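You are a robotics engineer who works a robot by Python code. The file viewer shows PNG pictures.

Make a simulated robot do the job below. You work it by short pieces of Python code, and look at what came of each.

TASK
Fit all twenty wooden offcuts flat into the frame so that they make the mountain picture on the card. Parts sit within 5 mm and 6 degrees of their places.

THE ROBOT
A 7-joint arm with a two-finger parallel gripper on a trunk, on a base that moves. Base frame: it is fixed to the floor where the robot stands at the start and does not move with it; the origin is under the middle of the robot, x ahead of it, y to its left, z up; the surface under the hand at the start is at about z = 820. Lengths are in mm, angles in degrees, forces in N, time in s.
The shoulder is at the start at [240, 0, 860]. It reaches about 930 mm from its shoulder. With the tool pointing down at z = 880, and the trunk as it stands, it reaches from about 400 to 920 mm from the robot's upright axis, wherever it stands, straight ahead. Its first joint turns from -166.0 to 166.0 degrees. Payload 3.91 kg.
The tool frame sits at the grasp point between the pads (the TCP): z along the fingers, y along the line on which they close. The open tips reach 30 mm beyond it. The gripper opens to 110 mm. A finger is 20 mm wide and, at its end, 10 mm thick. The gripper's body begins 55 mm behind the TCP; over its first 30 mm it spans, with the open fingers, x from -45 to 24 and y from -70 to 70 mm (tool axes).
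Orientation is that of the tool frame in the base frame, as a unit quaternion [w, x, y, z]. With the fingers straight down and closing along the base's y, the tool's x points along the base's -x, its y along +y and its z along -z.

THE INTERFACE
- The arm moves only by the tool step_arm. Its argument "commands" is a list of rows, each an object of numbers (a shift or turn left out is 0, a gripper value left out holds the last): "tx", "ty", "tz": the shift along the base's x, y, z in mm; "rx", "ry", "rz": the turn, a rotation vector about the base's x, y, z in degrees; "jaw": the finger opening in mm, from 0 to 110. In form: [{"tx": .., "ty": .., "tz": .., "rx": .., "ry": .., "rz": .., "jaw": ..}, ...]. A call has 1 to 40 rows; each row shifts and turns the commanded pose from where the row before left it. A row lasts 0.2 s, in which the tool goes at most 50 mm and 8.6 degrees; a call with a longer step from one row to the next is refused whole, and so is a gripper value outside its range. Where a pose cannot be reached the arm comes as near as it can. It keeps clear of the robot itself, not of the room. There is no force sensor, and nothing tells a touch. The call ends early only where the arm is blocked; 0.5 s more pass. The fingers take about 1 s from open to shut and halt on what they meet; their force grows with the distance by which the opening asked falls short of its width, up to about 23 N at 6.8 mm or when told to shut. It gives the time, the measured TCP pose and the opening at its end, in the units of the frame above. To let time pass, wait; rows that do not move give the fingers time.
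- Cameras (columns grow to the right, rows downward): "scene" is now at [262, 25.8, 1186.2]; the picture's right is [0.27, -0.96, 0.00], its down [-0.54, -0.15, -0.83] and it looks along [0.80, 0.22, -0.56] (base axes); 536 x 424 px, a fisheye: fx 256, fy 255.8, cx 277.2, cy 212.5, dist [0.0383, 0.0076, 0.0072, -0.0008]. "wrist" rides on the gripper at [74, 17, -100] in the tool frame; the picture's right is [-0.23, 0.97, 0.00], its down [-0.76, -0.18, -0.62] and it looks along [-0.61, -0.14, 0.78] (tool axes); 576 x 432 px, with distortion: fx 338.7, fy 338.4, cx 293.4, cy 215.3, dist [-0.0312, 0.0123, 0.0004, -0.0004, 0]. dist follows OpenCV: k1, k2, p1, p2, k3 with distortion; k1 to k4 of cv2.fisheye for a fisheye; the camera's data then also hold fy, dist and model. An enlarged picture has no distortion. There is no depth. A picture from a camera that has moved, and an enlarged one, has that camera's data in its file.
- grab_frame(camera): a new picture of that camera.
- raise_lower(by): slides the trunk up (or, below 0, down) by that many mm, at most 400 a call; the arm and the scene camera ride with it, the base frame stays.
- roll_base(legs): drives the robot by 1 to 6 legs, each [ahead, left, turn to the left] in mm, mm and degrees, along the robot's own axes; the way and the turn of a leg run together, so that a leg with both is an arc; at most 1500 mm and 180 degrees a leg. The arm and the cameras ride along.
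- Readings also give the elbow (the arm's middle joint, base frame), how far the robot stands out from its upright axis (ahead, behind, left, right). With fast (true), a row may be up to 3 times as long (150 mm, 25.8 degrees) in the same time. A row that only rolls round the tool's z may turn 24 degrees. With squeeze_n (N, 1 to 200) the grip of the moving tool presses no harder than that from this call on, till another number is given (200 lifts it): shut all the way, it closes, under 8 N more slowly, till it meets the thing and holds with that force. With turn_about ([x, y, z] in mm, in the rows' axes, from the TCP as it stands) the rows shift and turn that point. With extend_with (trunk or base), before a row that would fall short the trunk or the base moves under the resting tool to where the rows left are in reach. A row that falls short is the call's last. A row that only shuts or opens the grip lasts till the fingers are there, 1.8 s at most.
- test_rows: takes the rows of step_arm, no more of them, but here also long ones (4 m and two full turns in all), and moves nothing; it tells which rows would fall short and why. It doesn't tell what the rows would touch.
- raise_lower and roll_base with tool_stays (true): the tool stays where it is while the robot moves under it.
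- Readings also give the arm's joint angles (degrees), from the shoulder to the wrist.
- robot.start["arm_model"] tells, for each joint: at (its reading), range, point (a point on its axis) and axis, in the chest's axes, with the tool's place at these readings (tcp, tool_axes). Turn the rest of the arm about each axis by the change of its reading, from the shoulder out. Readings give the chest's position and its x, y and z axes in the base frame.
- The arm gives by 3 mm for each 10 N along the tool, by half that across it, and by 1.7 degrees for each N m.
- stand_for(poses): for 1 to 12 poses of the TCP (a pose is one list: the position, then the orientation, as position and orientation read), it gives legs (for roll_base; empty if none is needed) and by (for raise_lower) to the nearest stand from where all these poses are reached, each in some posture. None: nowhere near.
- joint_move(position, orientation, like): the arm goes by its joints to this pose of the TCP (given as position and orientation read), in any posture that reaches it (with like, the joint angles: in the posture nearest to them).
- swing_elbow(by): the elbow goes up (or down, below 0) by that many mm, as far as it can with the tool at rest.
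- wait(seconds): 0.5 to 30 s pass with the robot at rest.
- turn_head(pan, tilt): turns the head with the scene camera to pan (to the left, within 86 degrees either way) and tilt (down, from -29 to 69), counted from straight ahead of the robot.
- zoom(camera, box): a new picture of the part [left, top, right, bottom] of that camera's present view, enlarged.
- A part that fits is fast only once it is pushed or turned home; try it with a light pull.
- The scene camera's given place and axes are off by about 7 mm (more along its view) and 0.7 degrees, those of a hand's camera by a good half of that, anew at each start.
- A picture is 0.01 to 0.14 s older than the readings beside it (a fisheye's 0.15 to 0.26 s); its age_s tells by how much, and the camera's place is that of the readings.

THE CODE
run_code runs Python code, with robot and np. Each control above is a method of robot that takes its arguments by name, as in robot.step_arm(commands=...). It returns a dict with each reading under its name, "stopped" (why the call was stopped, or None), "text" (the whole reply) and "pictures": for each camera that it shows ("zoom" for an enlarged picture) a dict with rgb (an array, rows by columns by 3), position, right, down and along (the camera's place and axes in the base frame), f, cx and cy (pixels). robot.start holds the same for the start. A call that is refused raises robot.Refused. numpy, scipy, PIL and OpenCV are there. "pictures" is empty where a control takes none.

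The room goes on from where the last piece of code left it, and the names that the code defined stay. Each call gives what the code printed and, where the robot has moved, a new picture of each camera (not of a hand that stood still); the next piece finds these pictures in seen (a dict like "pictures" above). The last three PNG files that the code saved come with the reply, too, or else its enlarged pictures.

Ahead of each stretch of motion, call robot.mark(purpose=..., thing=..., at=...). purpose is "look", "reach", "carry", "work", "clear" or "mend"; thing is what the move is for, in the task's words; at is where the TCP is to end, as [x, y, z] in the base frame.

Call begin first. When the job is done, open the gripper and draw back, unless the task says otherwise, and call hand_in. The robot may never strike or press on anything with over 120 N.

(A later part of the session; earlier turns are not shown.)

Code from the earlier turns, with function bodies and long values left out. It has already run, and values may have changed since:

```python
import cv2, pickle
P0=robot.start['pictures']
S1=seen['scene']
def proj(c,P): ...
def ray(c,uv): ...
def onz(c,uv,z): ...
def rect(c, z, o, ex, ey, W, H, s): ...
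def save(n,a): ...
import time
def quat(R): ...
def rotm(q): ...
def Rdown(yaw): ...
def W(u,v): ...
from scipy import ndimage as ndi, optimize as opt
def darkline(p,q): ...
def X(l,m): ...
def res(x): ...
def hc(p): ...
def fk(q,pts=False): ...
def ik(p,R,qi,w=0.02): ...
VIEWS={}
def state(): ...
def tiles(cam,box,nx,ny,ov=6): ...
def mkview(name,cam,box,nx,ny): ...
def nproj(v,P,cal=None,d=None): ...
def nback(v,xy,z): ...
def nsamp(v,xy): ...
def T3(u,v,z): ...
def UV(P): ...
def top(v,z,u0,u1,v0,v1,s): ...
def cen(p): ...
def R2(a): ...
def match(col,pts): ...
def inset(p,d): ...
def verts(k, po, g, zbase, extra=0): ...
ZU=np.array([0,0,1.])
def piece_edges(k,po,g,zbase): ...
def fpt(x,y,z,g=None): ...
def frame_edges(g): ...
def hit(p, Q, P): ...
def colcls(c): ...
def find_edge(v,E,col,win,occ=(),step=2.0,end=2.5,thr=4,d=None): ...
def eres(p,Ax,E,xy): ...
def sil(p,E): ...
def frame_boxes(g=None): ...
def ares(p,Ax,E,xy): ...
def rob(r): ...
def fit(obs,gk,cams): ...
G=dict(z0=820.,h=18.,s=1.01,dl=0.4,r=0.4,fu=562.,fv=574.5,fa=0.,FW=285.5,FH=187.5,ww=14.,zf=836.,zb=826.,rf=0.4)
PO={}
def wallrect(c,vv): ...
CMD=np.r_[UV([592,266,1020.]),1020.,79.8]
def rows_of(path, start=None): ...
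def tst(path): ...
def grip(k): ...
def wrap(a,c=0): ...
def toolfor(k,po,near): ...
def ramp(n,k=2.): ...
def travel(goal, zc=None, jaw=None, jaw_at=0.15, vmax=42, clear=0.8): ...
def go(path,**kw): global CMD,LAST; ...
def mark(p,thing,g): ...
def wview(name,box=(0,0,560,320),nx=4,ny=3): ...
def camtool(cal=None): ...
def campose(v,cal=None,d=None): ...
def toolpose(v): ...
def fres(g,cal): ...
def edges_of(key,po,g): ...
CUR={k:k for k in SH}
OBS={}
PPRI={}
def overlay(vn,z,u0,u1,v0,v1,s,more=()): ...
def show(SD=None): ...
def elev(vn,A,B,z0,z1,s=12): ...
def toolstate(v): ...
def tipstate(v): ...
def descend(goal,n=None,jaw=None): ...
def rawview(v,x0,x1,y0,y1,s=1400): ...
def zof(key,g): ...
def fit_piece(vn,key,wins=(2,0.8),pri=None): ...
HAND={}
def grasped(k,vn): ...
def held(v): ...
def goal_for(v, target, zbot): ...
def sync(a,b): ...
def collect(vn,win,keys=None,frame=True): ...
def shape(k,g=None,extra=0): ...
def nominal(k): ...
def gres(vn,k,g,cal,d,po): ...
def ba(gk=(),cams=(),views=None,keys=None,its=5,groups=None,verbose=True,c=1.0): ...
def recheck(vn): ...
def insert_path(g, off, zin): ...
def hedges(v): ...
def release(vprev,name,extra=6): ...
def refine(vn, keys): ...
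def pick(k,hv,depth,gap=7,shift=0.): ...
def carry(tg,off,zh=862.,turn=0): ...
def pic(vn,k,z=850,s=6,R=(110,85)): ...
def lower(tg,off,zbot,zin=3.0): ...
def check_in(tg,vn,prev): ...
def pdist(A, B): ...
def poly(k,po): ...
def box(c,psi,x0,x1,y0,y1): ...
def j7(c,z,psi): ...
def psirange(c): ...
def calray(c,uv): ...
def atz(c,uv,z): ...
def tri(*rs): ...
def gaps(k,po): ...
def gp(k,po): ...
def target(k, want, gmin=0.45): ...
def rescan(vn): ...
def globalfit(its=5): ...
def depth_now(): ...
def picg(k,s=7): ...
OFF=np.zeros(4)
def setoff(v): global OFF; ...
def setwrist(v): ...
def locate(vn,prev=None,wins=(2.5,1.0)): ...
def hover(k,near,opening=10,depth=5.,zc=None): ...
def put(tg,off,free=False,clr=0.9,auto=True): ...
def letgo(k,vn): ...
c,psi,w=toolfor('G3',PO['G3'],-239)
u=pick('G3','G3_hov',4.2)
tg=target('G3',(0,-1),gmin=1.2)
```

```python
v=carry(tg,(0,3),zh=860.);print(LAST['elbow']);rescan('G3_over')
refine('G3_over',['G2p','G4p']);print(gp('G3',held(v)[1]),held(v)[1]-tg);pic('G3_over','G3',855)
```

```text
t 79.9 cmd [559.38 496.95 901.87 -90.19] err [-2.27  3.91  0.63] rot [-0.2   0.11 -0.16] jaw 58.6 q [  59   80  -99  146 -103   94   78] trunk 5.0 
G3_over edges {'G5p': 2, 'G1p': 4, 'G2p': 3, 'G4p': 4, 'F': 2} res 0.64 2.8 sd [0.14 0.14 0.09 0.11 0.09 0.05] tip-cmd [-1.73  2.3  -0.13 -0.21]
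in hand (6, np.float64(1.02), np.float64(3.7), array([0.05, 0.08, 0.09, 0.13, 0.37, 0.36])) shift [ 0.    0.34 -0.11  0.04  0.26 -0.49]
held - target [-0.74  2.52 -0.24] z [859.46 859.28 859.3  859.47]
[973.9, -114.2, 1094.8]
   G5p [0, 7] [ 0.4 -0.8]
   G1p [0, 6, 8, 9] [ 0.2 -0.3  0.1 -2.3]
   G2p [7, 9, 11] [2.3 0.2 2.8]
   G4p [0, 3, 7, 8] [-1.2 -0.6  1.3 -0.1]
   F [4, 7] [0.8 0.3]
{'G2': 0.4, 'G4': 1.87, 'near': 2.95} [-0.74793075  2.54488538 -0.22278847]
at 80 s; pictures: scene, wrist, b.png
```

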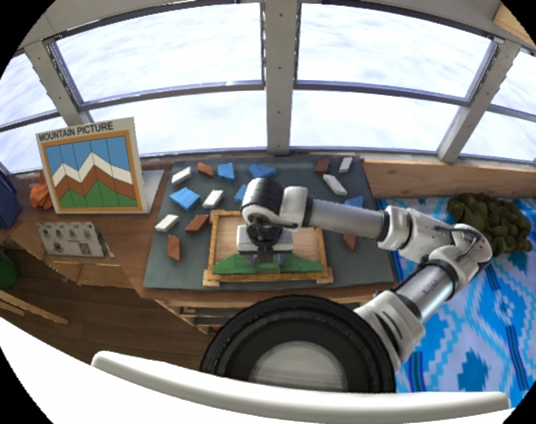

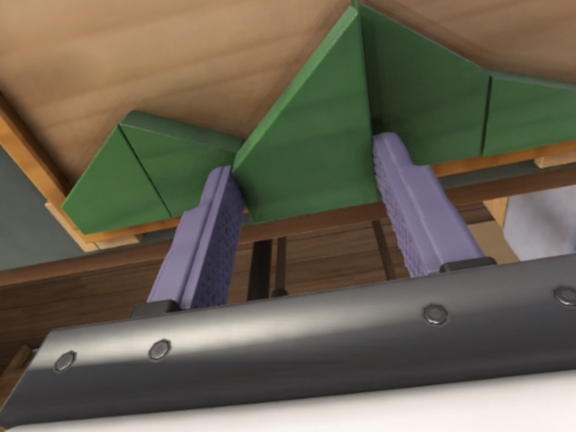

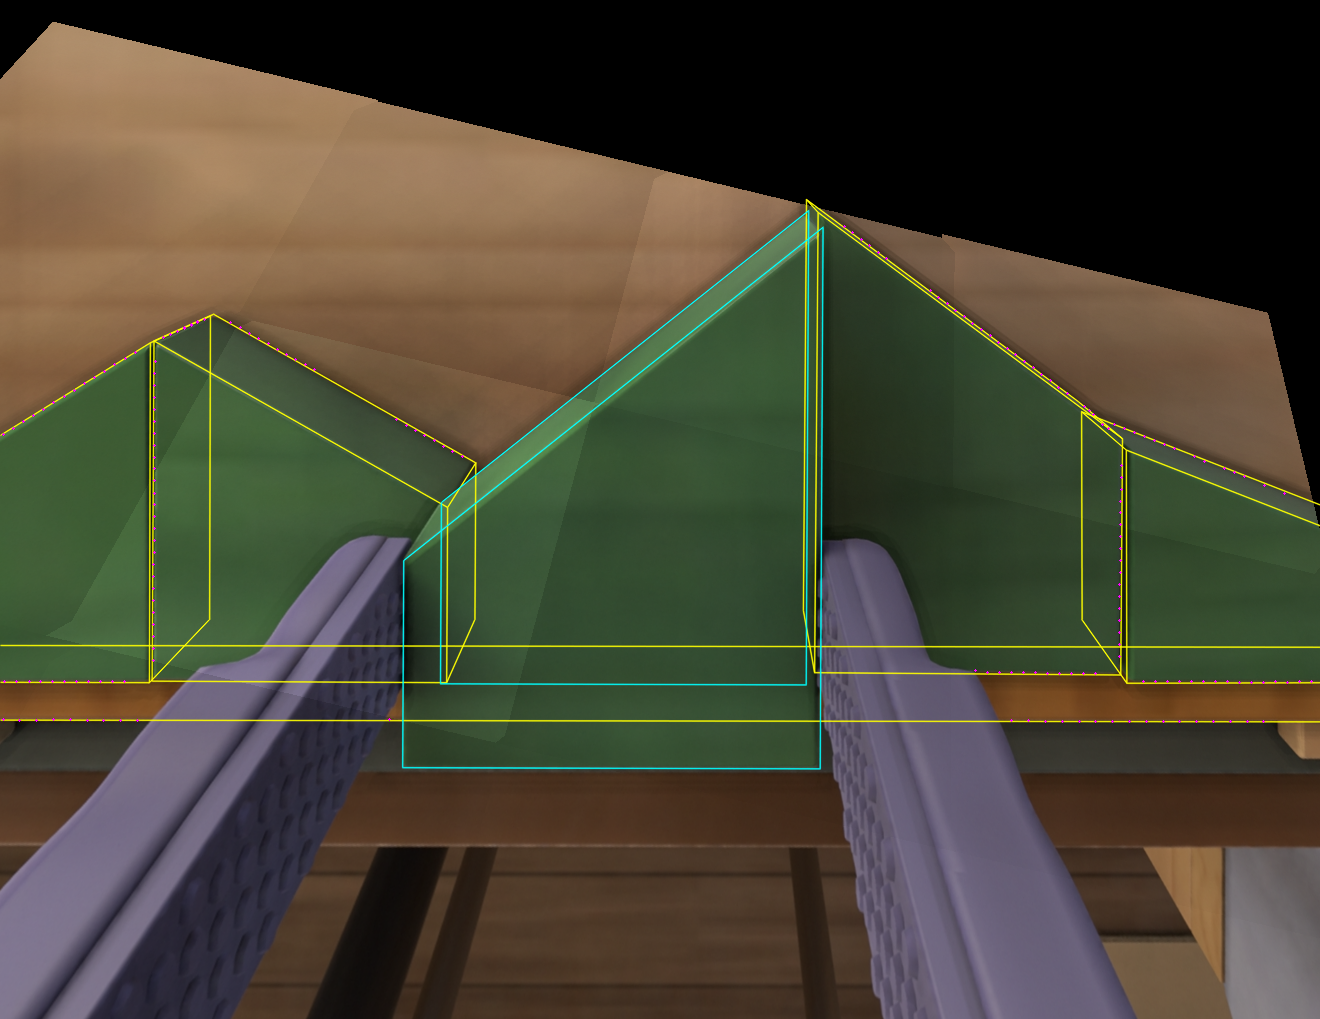

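```python
def insert_path(g,off,zin):
    s=CMD.copy();a=g+[off[0],off[1],0,0];P=[]
    for f,h in ((.08,.7),(.26,1),(.55,1),(.82,1),(1,1)): P.append(np.r_[s[:2]+(a[:2]-s[:2])*h,s[2]+(zin-s[2])*f,s[3]+(a[3]-s[3])*h])
    for f,h in ((.4,.5),(.75,.95),(1,1)): P.append(np.r_[a[:2]+(g[:2]-a[:2])*h,zin+(g[2]-zin)*f,g[3]])
    return [list(p) for p in P]
tg=tg+[-.2,-.3,0]
put(tg,(0,1.5),clr=.7)
```

```text
t 81.8 cmd [559.96 494.09 885.69 -89.97] err [-2.39  2.76  0.01] rot [-0.04  0.16  0.13] jaw 58.6 q [  60   79 -102  146 -106   92   77] trunk 5.0 
G3_in edges {'G5p': 2, 'G1p': 4, 'G2p': 4, 'G4p': 4, 'F': 2} res 0.45 2.2 sd [0.1  0.11 0.07 0.11 0.08 0.05] tip-cmd [-1.81  2.66 -0.44  0.05]
in hand (6, np.float64(0.23), np.float64(4.5), array([0.05, 0.07, 0.08, 0.12, 0.32, 0.28])) shift [ 0.05  0.08 -0.12  0.08  0.23  0.12]
held - target [-0.1   0.36  0.24] above floor [5.49 5.38 5.45 5.52] tips over tops 0.39
{'G2': 0.86, 'G4': 1.19, 'near': 0.42}
t 82.6 cmd [559.96 494.09 885.69 -89.97] err [-2.25  2.73  0.01] rot [-0.04  0.16 -0.03] jaw 65.7 q [  60   79 -102  146 -106   92   77] trunk 5.0 
placed G3 (6, np.float64(0.38), np.float64(1.0), array([0.04, 0.06, 0.08])) moved [-0.26 -0.01 -0.15] from nominal [-0.91 -0.15  0.09]
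   G5p [0, 7] [-0.1  0.6]
   G1p [0, 6, 8, 9] [ 0.3 -0.  -1.6 -1.5]
   G2p [0, 7, 9, 11] [-0.6  2.4  1.2 -0.2]
   G4p [0, 3, 7, 8] [-1.7  3.2  4.1  3.7]
   G3p [0, 3, 7, 8, 9, 11] [ 0.1 -0.5 -0.6  0.4 -0.3  1. ]
   F [4] [1.]
{'G2': 0.6, 'G4': 1.52, 'near': 0.5}
at 83 s; pictures: scene, wrist, b.png
```

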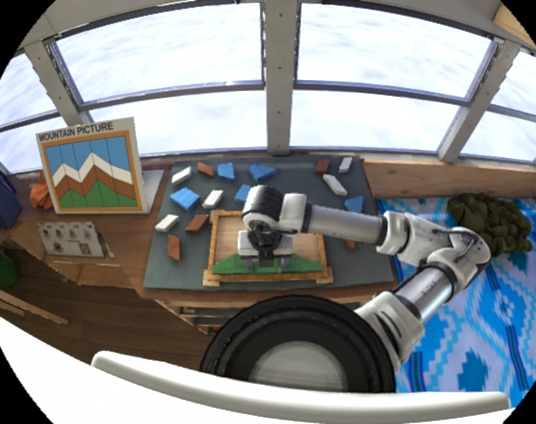

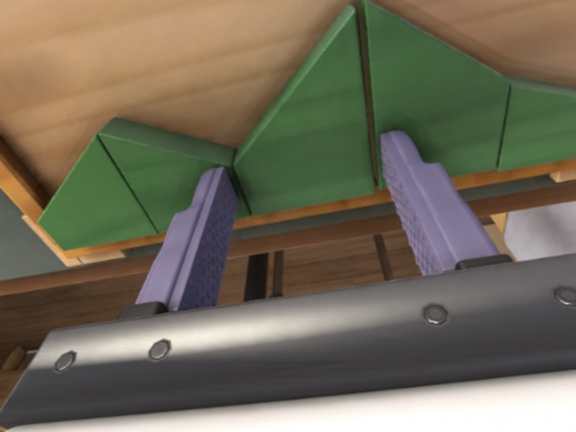

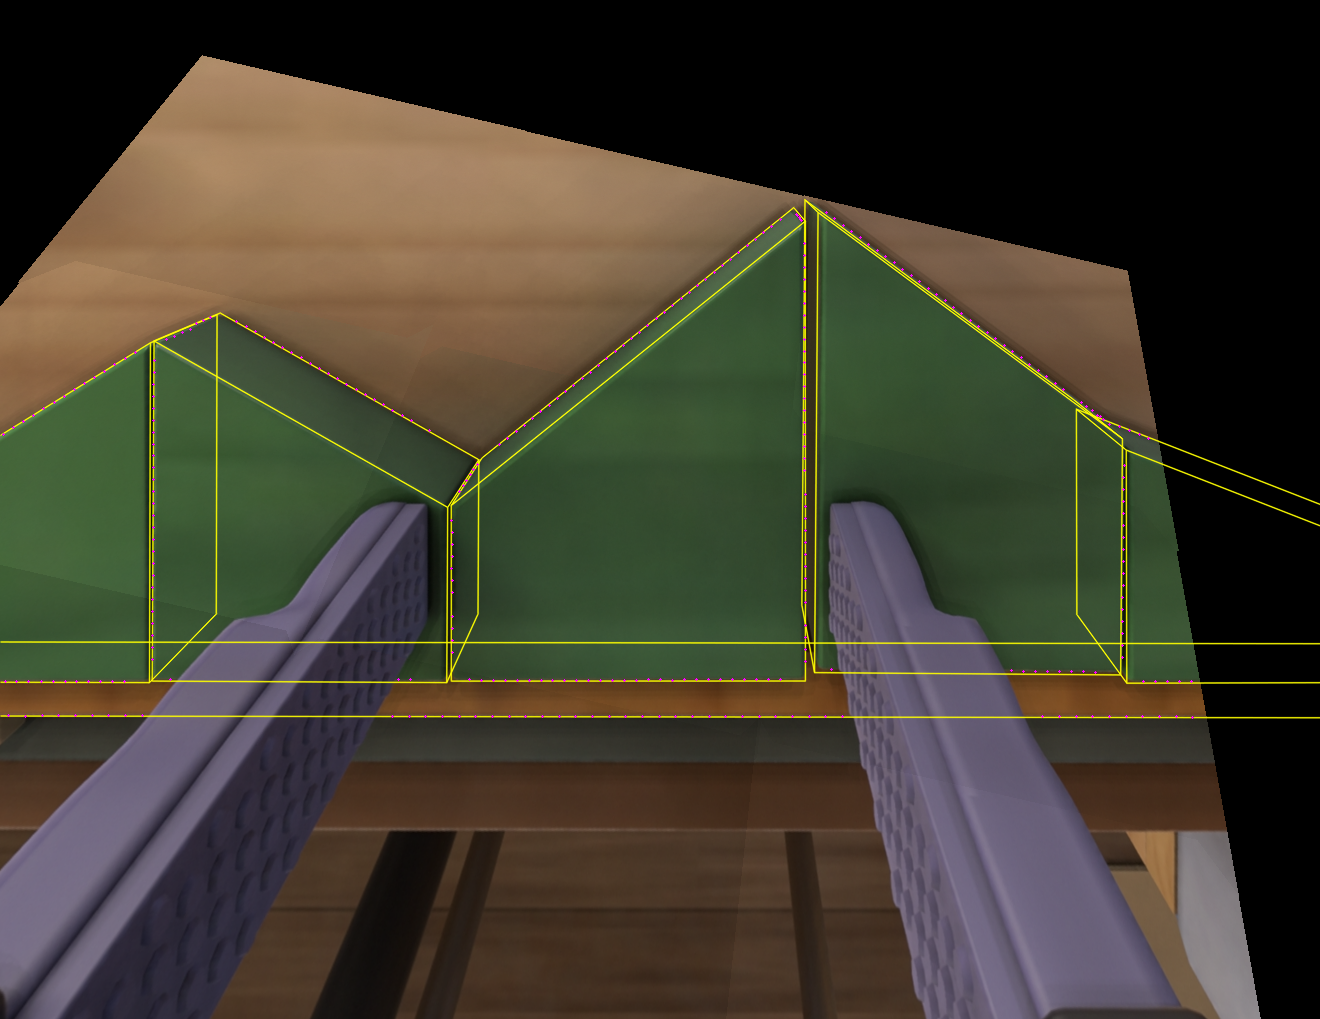

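```python
def renew(vn,ks):
    v=VIEWS[vn]
    for k in ks:
        old=CUR[k];n=1
        while f'{k}p{n}' in PO: n+=1
        new=f'{k}p{n}';PO[new]=PO[old].copy();CUR[k]=new;v['keys']=[new if x==old else x for x in v['keys']];OBS.pop((vn,old),None)
        PPRI[new]=(PO[old].copy(),np.array([1.,1.,.7]))
        print('renew',k,fit_piece(vn,new,(2,.8)),'moved',(PO[new]-PO[old]).round(2),'from nominal',(PO[new]-nominal(k)).round(2))
renew('G3_rel',['G4'])
def wallrect2(c,vv):
    v={'cam':'scene','position':c['position'],'A':np.array([c['right'],c['down'],c['along']]),'d':np.zeros(6)};p,A=campose(v);c2={**c,'position':p,'right':A[0],'down':A[1],'along':A[2]}
    I,J=np.meshgrid(np.arange(350),np.arange(1050));P=T3(680+I/3 if c is not S1 else 200+I/3,vv+0*I,1150.-J/3);uv=proj(c2,P).astype(np.float32)
    return cv2.remap(c['rgb'],uv[...,0],uv[...,1],cv2.INTER_CUBIC)
zw2=robot.zoom(camera='scene',box=[280,70,380,175])['pictures']['zoom']
save('a.png',np.hstack([wallrect2(c,945) for c in (P0['scene'],S1,zw2)]))
```

```text
renew G4 (4, np.float64(0.18), np.float64(1.1), array([0.07, 0.07, 0.11])) moved [ 0.46  0.25 -0.04] from nominal [ 0.21  1.4  -0.4 ]
at 83 s; pictures: a.png
```

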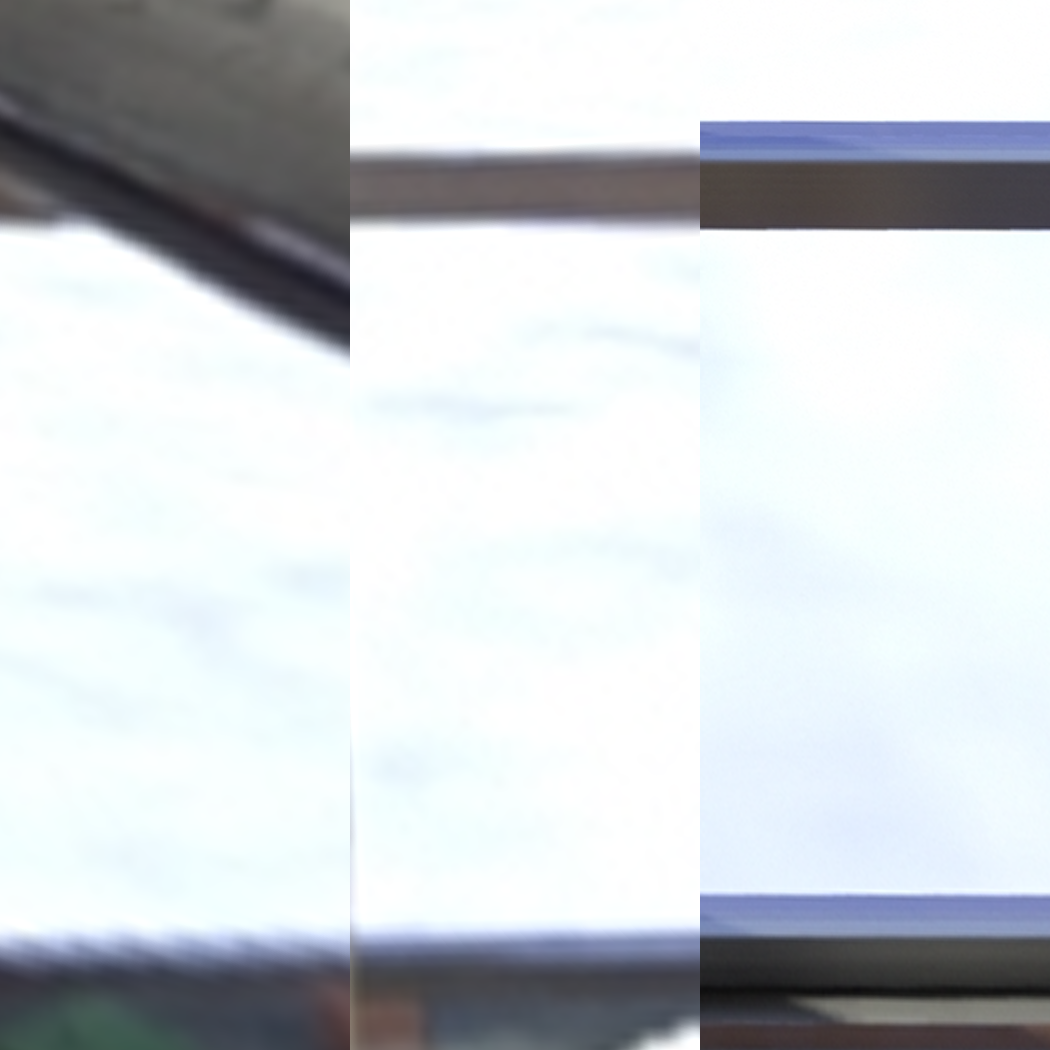

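```python
GSH={};GCOL={'R5'}
def grip(k):
    p=shape(k)
    if k[0] in 'RW' and k not in GCOL:
        e=p[1]-p[0];a=np.degrees(np.arctan2(e[1],e[0]))+90;n=R2(a)@[1,0];return e/np.linalg.norm(e)*GSH.get(k,0),a,float(np.ptp(p@n))
    x=(p[0,0]+p[1,0])/2;lo=max(p[0,1],p[1,1]);hi=min(p[2,1],p[3,1])
    y=(lo+hi)/2 if hi-lo<20 else np.clip(0,lo+9,hi-9)
    return np.array([x,y]),0.,float(p[1,0]-p[0,0])
def bestoff(k,tg,r=2.2,skip=()):
    best=max(((min([d for n,d in gaps(k,tg+[r*np.cos(a),r*np.sin(a),0]).items() if n not in skip] or [9]),a) for a in np.radians(np.arange(0,360,5))))
    o=np.array([r*np.cos(best[1]),r*np.sin(best[1])]);print('way in',o.round(1),gp(k,tg+[*o,0]));return o
setoff(VIEWS['G3_in'])
v=hover('R1',-81);u=pick('R1','R1_hov',4.3);setoff(u);picg('R1')
tg=target('R1',(-1,-2),.4);off=bestoff('R1',tg);v=carry(tg,off);rescan('R1_over');pic('R1_over','R1',855)
```

```text
t 85.5 cmd [305.3  553.02 903.51 -80.94] err [-2.27  3.91 -0.41] rot [-0.25 -0.26 -0.4 ] jaw 43.6 q [   9   77  -90  118 -101   96   89] trunk 5.0 
R1_hov edges {'R1': 6, 'R2': 2, 'W2': 2, 'G1p': 3, 'F': 2} res 0.7 1.8 sd [0.13 0.09 0.21 0.09 0.11 0.04] tip-cmd [-1.73  3.08 -0.05 -0.11]
t 88.1 cmd [305.25 552.65 875.26 -80.82] err [-3.43  3.58 -0.16] rot [-0.2  -0.16 -0.53] jaw 32.4 q [   9   75  -94  117 -104   94   89] trunk 5.0 
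grip R1 width 33.1 edges {'R2': 4, 'W2': 4, 'R1g': 6} res 0.57 5.5 moved [-0.62 -0.16 -0.14] depth 4.34 tip-cmd [-2.18  2.57 -0.08 -0.19]
target R1 [-0.08 -1.41  0.  ] {'G1': 0.4, 'G2': 0.86, 'left': 0.4}
way in [1.1 1.9] {'G1': 1.44, 'G2': 1.58, 'left': 1.5}
t 92.2 cmd [452.88 534.83 905.18  32.01] err [-3.01  2.37  0.22] rot [-0.06  0.1  -0.17] jaw 32.4 q [ 35  86 -98 136 -98  88 -31] trunk 5.0 
R1_over edges {'R2': 1, 'B1': 2, 'G1p': 3, 'G2p': 2, 'G4p1': 1, 'G3p': 2, 'F': 3} res 0.24 0.6 sd [0.09 0.1  0.1  0.05 0.07 0.03] tip-cmd [-1.04  2.13  0.49 -0.29]
in hand (6, np.float64(0.53), np.float64(2.5), array([0.08, 0.08, 0.15, 0.13, 0.31, 0.35])) shift [-0.08  0.02 -0.2  -0.03  0.36  0.22]
held - target [ 2.12  1.28 -0.11] z [862.83 862.4  862.32 862.75]
   R2 [1] [0.1]
   B1 [10, 11] [-0.1 -0.1]
   G1p [0, 3, 7] [ 0.1  0.2 -0.3]
   G2p [0, 3] [-0.2 -0.4]
   G4p1 [0] [0.3]
   G3p [0, 3] [-0.   0.5]
   F [3, 4, 6] [-0.9 -0.3 -0.2]
at 92 s; pictures: scene, wrist, a.png, b.png
```

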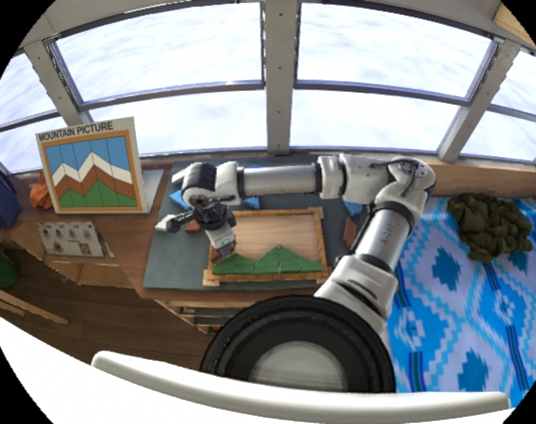

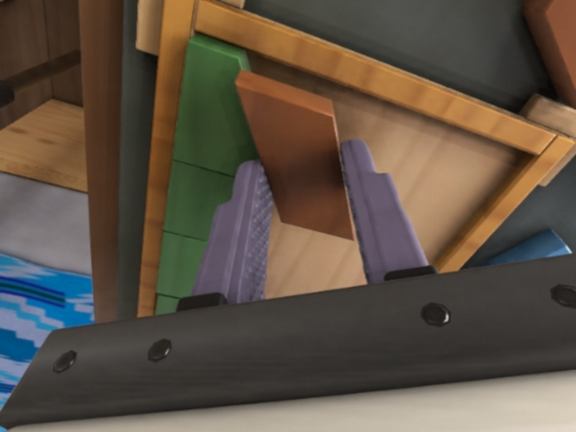

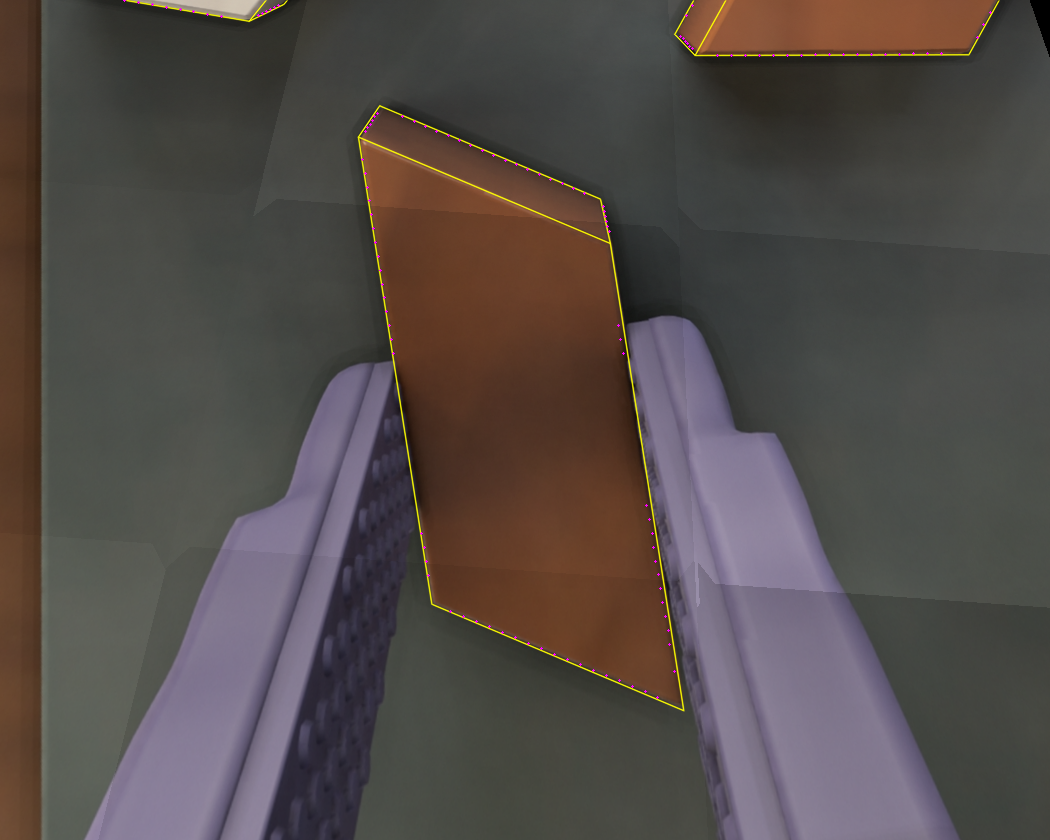

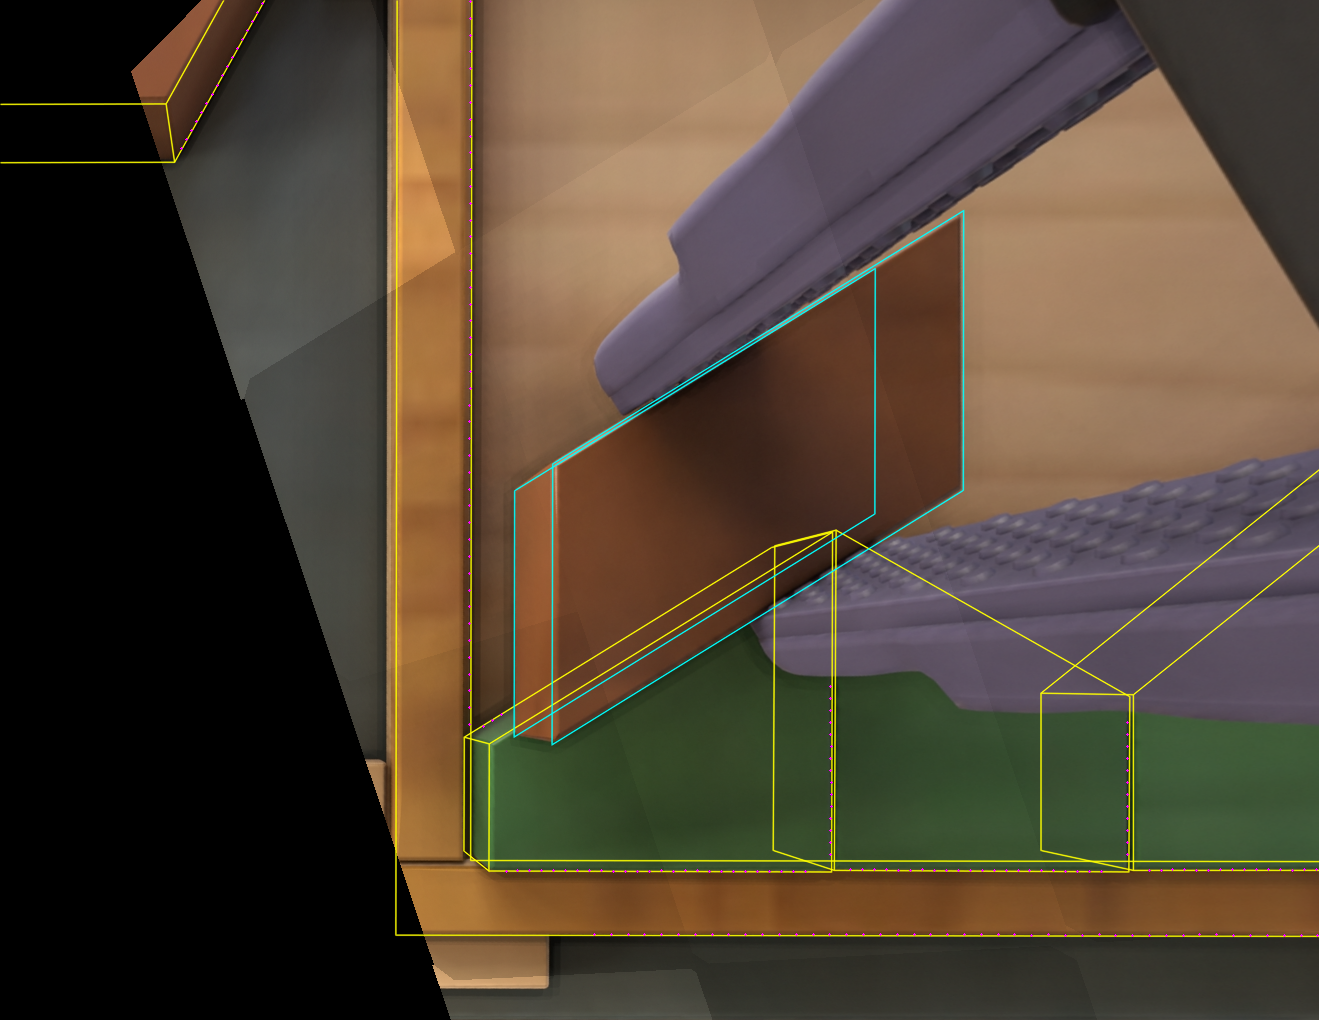

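```python
def put(tg,off,free=False,clr=1.1,auto=True,gmin=-.35):
    k=HAND['k'];depth_now();v=lower(tg,off,G['zb']+(.3 if free else HAND['depth']+clr),zin=3 if free else 2.5);Q,po=held(v);g=gp(k,po);print(g)
    tips=tipstate(v)[2]-30-G['zb']-G['h']
    ok=min(g.values())>gmin and abs(po-tg).max()<1.0 and (free or 0.55<tips<2.1)
    if not(ok and auto): print('NOT RELEASED');pic(k+'_in',k,855);return False
    letgo(k,k+'_in');return True
put(tg,off)
```

```text
t 94.3 cmd [450.76 533.56 885.47  32.11] err [-0.88  3.43  0.23] rot [-0.1  -0.06  0.07] jaw 32.4 q [  35   84 -101  135 -102   87  -31] trunk 5.0 
R1_in edges {'R2': 1, 'G1p': 3, 'G2p': 2, 'G3p': 1, 'F': 3} res 0.29 0.8 sd [0.08 0.1  0.09 0.06 0.09 0.04] tip-cmd [-0.83  2.88  0.17 -0.03]
in hand (6, np.float64(0.9), np.float64(4.7), array([0.06, 0.09, 0.12, 0.13, 0.32, 0.36])) shift [-0.41  0.17 -0.   -0.07  0.2   0.19]
held - target [0.22 0.75 0.26] above floor [5.39 4.97 4.86 5.27] tips over tops 0.78
{'G1': 0.73, 'G2': 1.17, 'left': 0.61}
t 95.0 cmd [450.76 533.56 885.47  32.11] err [-0.88  3.43  0.33] rot [-0.1  -0.06  0.07] jaw 39.3 q [  34   84 -101  135 -102   87  -31] trunk 5.0 
placed R1 (4, np.float64(0.43), np.float64(4.7), array([0.11, 0.09, 0.1 ])) moved [-0.13 -0.55  0.12] from nominal [ 0.01 -1.2   0.38]
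   G1p [0, 2, 3] [-0.9 -0.8 -1. ]
   G2p [0, 3, 6] [-0.4 -0.9 -0.8]
   G3p [0] [-0.]
   R1p [0, 3, 6, 11] [ 0.2 -0.  -0.   4.7]
   F [3, 4, 6] [-0.6 -0.3  0.4]
{'G1': 0.23, 'G2': 0.82, 'left': 0.48}
at 95 s; pictures: scene, wrist, b.png
```

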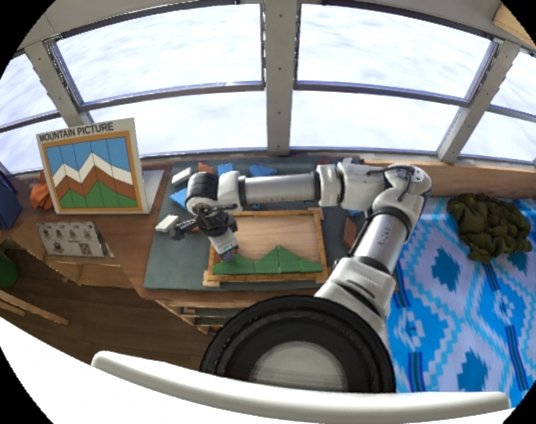

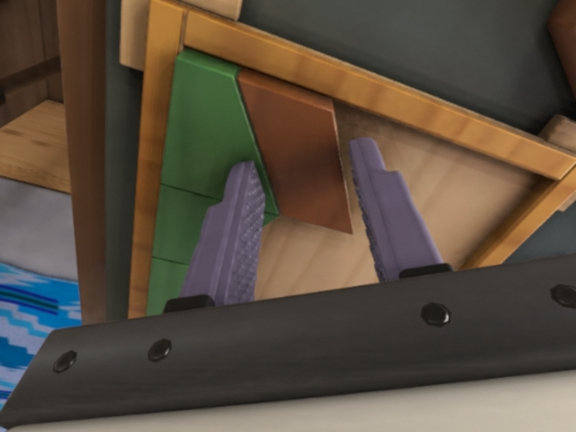

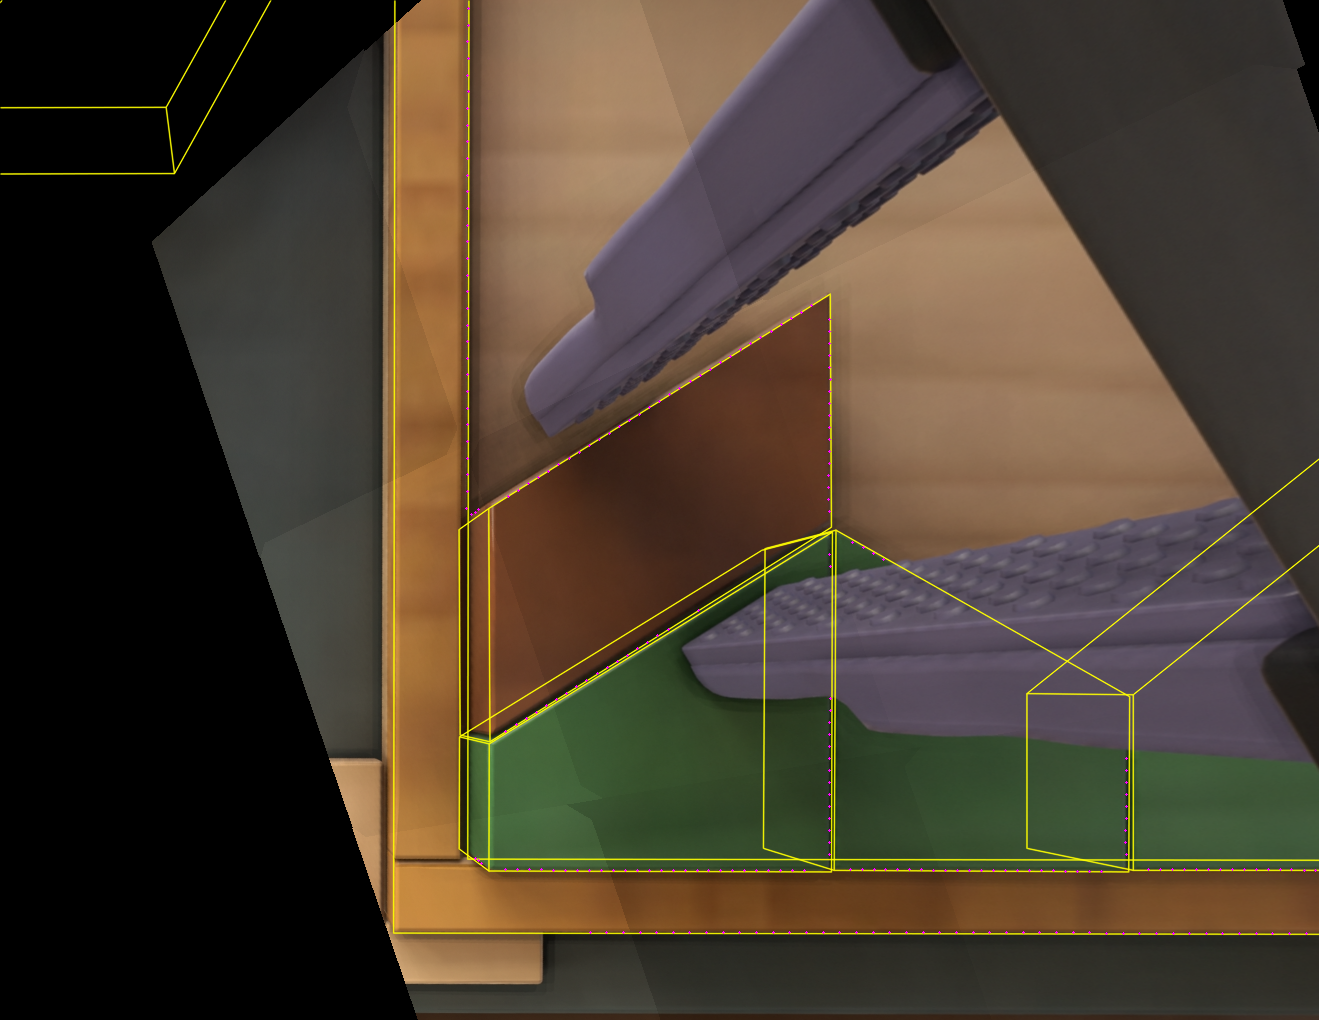

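```python
def fetch(k,near,want=(-1,-2),gmin=.5,depth=4.3,turn=0,skip=(),gap=7,r=2.2):
    v=hover(k,near);u=pick(k,k+'_hov',depth,gap);setoff(u);picg(k)
    tg=target(k,want,gmin);off=bestoff(k,tg,r,skip);v=carry(tg,off,turn=turn);rescan(k+'_over');pic(k+'_over',k,855);return tg,off
tg,off=fetch('R2',61)
```

```text
t 97.2 cmd [361.59 629.72 903.51  60.91] err [-2.54  2.39  2.09] rot [-0.16 -0.33 -0.28] jaw 44.3 q [ 17  86 -96 112 -95  86 -66] trunk 5.0 
R2_hov edges {'R2': 6, 'W1': 1, 'W2': 4, 'W5': 4, 'B1': 1, 'B5': 4, 'R1p': 3, 'F': 1} res 0.68 2.5 sd [0.09 0.07 0.08 0.04 0.06 0.03] tip-cmd [-1.83  2.68  1.33 -0.32]
t 99.7 cmd [362.64 629.95 873.88  61.24] err [-2.31  3.14  0.72] rot [-0.16 -0.16 -0.28] jaw 33.1 q [ 17  84 -98 111 -99  85 -66] trunk 5.0 
grip R2 width 34.0 edges {'W2': 3, 'W5': 2, 'B5': 2, 'R1p': 2, 'R2g': 6, 'F': 1} res 0.64 8.2 moved [ 0.47 -0.45 -0.12] depth 4.7 tip-cmd [-1.39  2.04  0.94 -0.31]
target R2 [-0.39 -0.91 -0.01] {'G1': 1.06, 'G2': 0.5, 'G3': 0.74, 'R1': 0.68}
way in [0.9 2. ] {'G1': 3.26, 'G2': 2.69, 'G3': 1.71, 'R1': 1.62}
t 103.4 cmd [505.69 539.76 903.8  -28.89] err [-0.36  3.6   1.8 ] rot [-0.11 -0.   -0.19] jaw 33.1 q [  45   83  -97  138 -100   90   22] trunk 5.0 
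R2_over edges {'G1p': 3, 'G2p': 1, 'G3p': 2, 'R1p': 5, 'F': 2} res 0.66 2.1 sd [0.12 0.13 0.14 0.1  0.09 0.05] tip-cmd [-0.58  2.05  0.13  0.07]
in hand (6, np.float64(0.58), np.float64(1.7), array([0.09, 0.07, 0.1 , 0.13, 0.4 , 0.31])) shift [ 0.05 -0.05  0.09  0.02  0.26  0.07]
held - target [1.92 1.96 0.37] z [861.01 861.22 861.38 861.17]
   G1p [0, 3, 9] [1.  3.3 0.1]
   G2p [0] [0.8]
   G3p [0, 3] [-0.  -0.5]
   R1p [0, 3, 7, 8, 9] [-2.1 -0.   1.1  0.7  0.1]
   F [4, 7] [ 1.  -1.6]
at 103 s; pictures: scene, wrist, a.png, b.png
```

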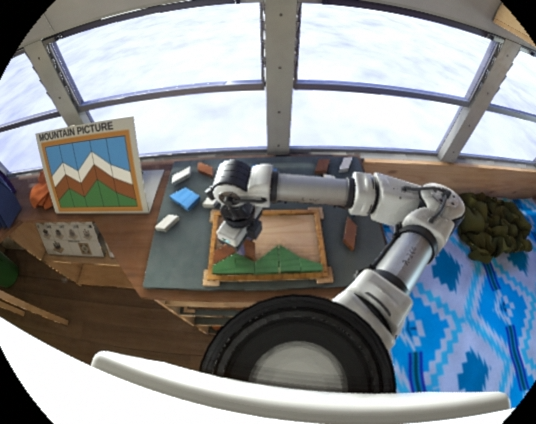

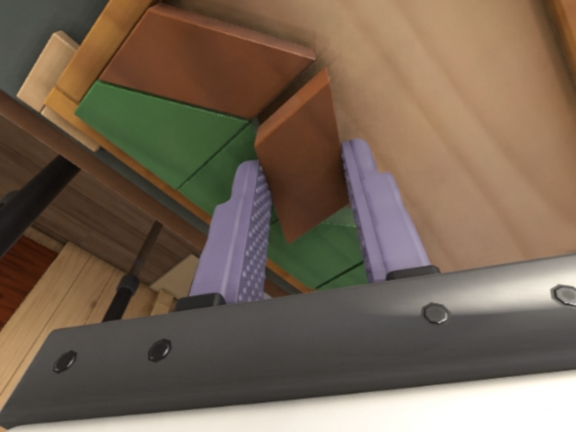

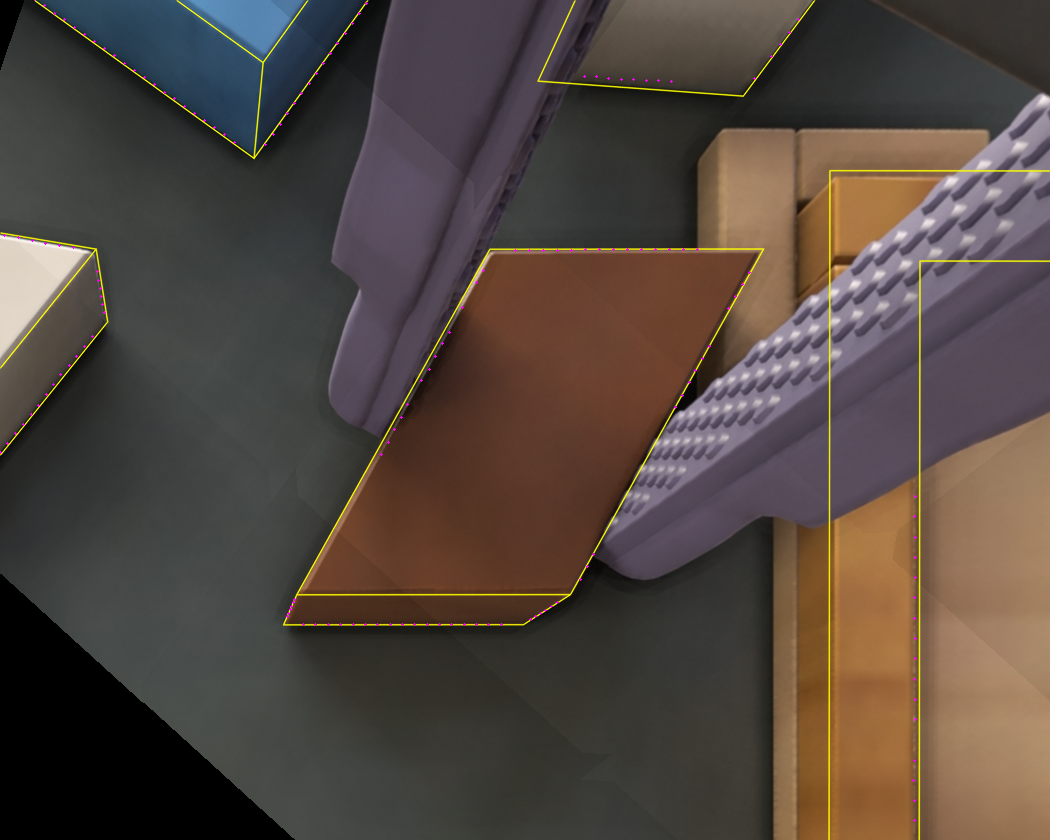

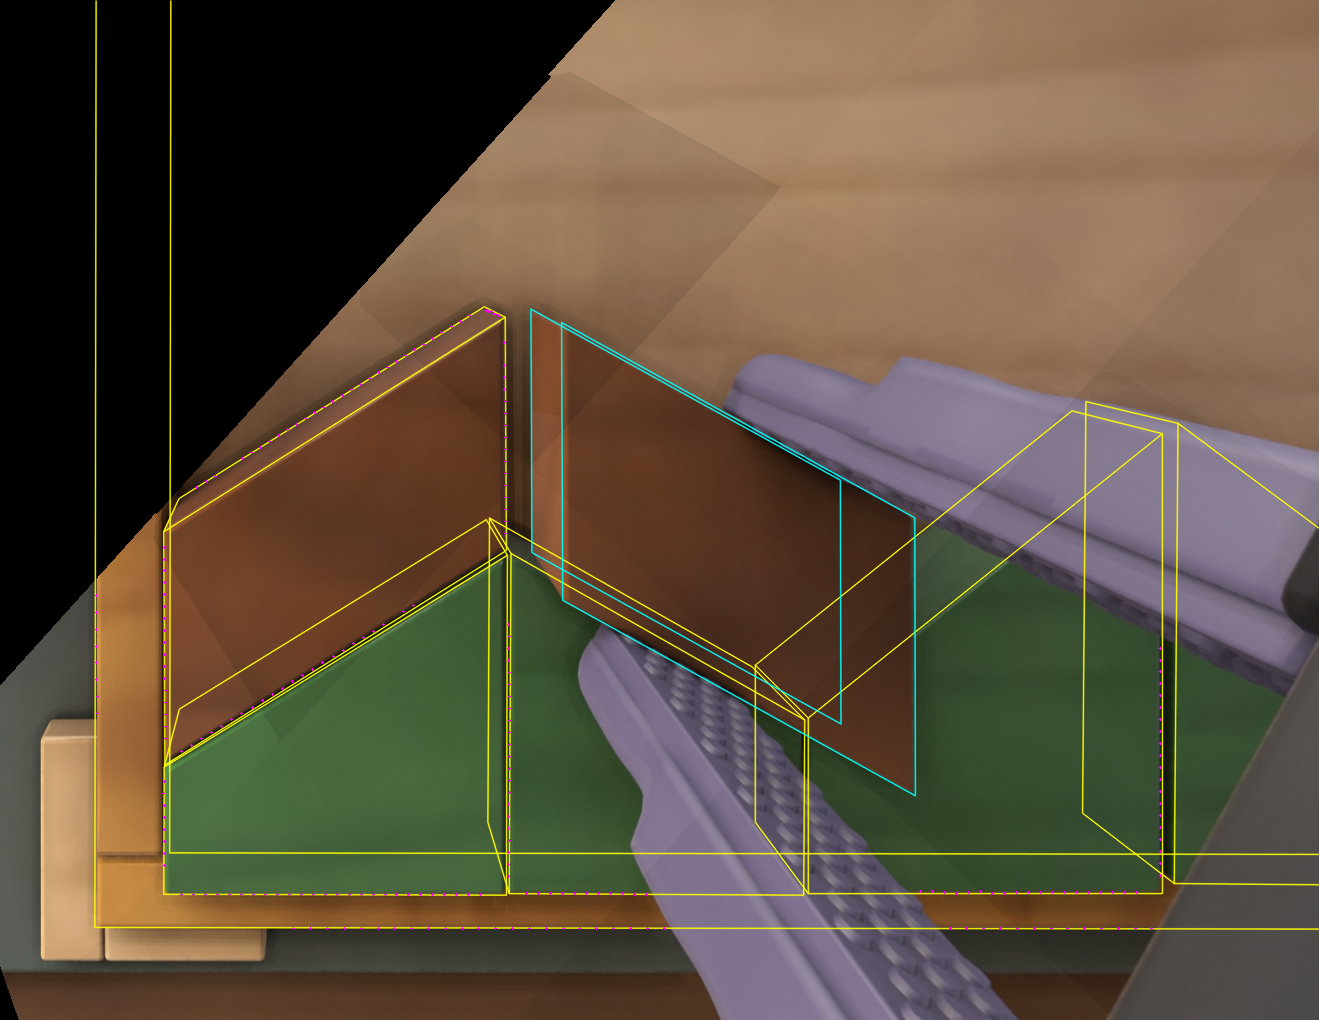

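```python
def find_edge(v,E,col,win,occ=(),step=2.0,end=2.5,thr=4,d=None):
    A,B,n1,n2,r=E;p,Ax=campose(v,d=d);L=np.linalg.norm(B-A)
    if L<2*end+2: return None
    t=np.arange(end,L-end,step)/L;Q=A+t[:,None]*(B-A);m=np.cross(B-A,A-p);m/=np.linalg.norm(m)
    if m@(n1+n2)<0:m=-m
    Q=Q+r*m;ok=np.ones(len(Q),bool);pol=False
    for P in occ:
        ok&=~hit(p,Q+m*min(win,.3),P)
        if col!='F' and n1[2]>.9 and abs(P[4:,2].mean()-A[2])<1.5 and hit(Q[len(Q)//2]+n2*3.5+ZU*20,(Q[len(Q)//2]+n2*3.5-ZU*5)[None],P)[0]: pol=True
    Q=Q[ok]
    if len(Q)<3: return None
    ds=0.05 if win<2.1 else 0.1;s=np.arange(-win-1.3,win+1.3+1e-6,ds);e=(B-A)/L
    S=Q[:,None,:]+s[None,:,None]*m
    C=sum(nsamp(v,nproj(v,S+e*o_,d=d)) for o_ in (-.5,0,.5))/3
    pix=np.linalg.norm(Q.mean(0)-p)/v['tiles'][0]['f']
    gv=ndi.gaussian_filter1d(np.sqrt(C+5)*16,max(0.15,0.8*pix)/ds,axis=1,order=1)/ds;g_=np.linalg.norm(gv,axis=2);k=int(1.3/ds)
    cc=colcls(C);ins=np.roll(cc[col],int(max(1.1,2*pix)/ds),1)&~np.roll(cc['P'],-int(1.0/ds),1)
    g_=np.nan_to_num(g_)*ins
    if pol: g_=g_*(np.nan_to_num(gv).sum(2)<0)
    g_[:,:k]=0;g_[:,-k:]=0
    i=g_.argmax(1);st=g_.max(1);ok=(st>thr*4)&(i>k)&(i<len(s)-k-1)&np.isfinite(C).all((1,2))
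    ar=np.arange(len(i));ok&=(g_[ar,np.clip(i-1,0,None)]>0)&(g_[ar,np.clip(i+1,0,len(s)-1)]>0)
    if ok.sum()<3: return None
    Q=Q[ok];si=s[i[ok]];x=(Q-A)@e
    best=None;tol=max(0.15,0.7*pix)
    for a in range(0,len(x),max(1,len(x)//8)):
        for b in range(a+2,len(x),max(1,len(x)//8)):
            sl=(si[b]-si[a])/(x[b]-x[a])
            if abs(sl)>0.02+win/40: continue
            inl=abs(si-si[a]-sl*(x-x[a]))<tol
            if best is None or inl.sum()>best.sum(): best=inl
    if best is None or best.sum()<max(3,0.45*len(x)): return None
    return nproj(v,Q[best]+si[best,None]*m,d=d)
for n in ('R1_rel','R2_hov','R2_grip','R2_over'): collect(n,1.2)
PPRI.clear();t=time.time();globalfit(4);print(time.time()-t)
for n in ('R2_grip','R2_over'): rescan(n)
v=VIEWS['R2_over'];setoff(v);tg=target('R2',(-1,-2),.5);print(held(v)[1]-tg)
put(tg,off)
```

```text
ba n 853 med 0.37 p90 1.5 step 0.076
{'z0': 831.858, 'h': 17.403, 's': 0.991, 'dl': 0.573, 'r': 0.383, 'fu': 558.762, 'fv': 566.746, 'fa': -0.101, 'FW': 277.442, 'FH': 181.817, 'ww': 12.931, 'zf': 845.229, 'zb': 837.41, 'rf': 0.458, 'e': 0.925, 'tz': 29.867, 'hw': 9.712, 'sy': 1.004, 'bs': 0.018}
cal {'scene': array([-5.43,  3.36, 11.41,  0.07,  0.54, -0.2 ]), 'wrist': array([-4.35, -0.95,  1.23,  0.19, -0.19, -0.06])} [ 75.27  13.16 -98.05]
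{'G5': [-0.63, -0.21, 0.13], 'G1': [0.24, -0.32, -0.02], 'G2': [-0.6, -0.07, -0.25], 'G4': [0.11, 1.57, -0.42], 'G3': [-0.95, 0.04, 0.1], 'R1': [0.19, -0.64, 0.29]}
12.527411222457886
   W2 [1, 3, 5] [-0.7 -0.4  0.5]
   W5 [8] [-1.2]
   B5 [4, 7] [-0.2  0.8]
   R1p [7, 8] [-2.   0.5]
   R2g [0, 2, 3, 6, 10, 11] [ 0.6  0.2  0.5 -0.1  0.2  0.3]
   F [3] [-3.8]
   G1p [0, 3, 9] [ 0.3 -5.   0.3]
   G2p [0] [0.7]
   G3p [0, 3] [-0.2  0.1]
   R1p [0, 3, 7, 8, 9] [-0.7  0.3  0.   0.1  0.1]
   F [4, 7] [ 0.1 -1.2]
target R2 [-0.32 -0.79 -0.01] {'G1': 1.07, 'G2': 0.5, 'G3': 0.69, 'R1': 0.62}
[2.04429748 2.28687532 0.26718852]
t 105.2 cmd [503.64 537.47 885.48 -29.16] err [-1.16  2.4   1.12] rot [-0.11 -0.12 -0.17] jaw 33.1 q [  45   82 -100  137 -103   89   22] trunk 5.0 
R2_in edges {'G1p': 3, 'G2p': 2, 'G4p1': 1, 'G3p': 2, 'R1p': 6, 'F': 2} res 0.5 4.4 sd [0.1  0.08 0.12 0.09 0.09 0.05] tip-cmd [-0.71  2.01  0.81 -0.21]
in hand (5, np.float64(0.74), np.float64(5.7), array([0.13, 0.14, 0.12, 0.14, 0.44, 0.37])) shift [ 0.29  0.14  0.13 -0.08 -0.17  0.08]
held - target [ 0.06 -0.23 -0.15] above floor [5.91 5.95 6.09 6.05] tips over tops 1.47
{'G1': 0.95, 'G2': 0.38, 'G3': 0.55, 'R1': 0.67}
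t 106.0 cmd [503.64 537.47 885.48 -29.16] err [-1.16  2.4   1.12] rot [-0.11 -0.   -0.17] jaw 40.4 q [  45   82 -100  137 -103   89   22] trunk 5.0 
placed R2 (4, np.float64(1.04), np.float64(4.3), array([0.1 , 0.1 , 0.15])) moved [-0.39  0.55  0.78] from nominal [-0.65 -0.47  0.62]
   G1p [0, 3, 9] [-0.4 -4.8 -0.4]
   G2p [0, 3] [-0.1 -0.1]
   G3p [0, 7] [-1.2 -0.8]
   R1p [0, 3, 7, 8, 9, 11] [-1.1 -4.8  0.7  2.  -0.4  1.1]
   R2p [0, 3, 6, 11] [-0.4 -0.  -2.6  0.6]
   F [4, 7] [-0.5 -1.7]
{'G1': 0.99, 'G2': 0.42, 'G3': 1.13, 'R1': 0.14}
at 106 s; pictures: scene, wrist, b.png
```

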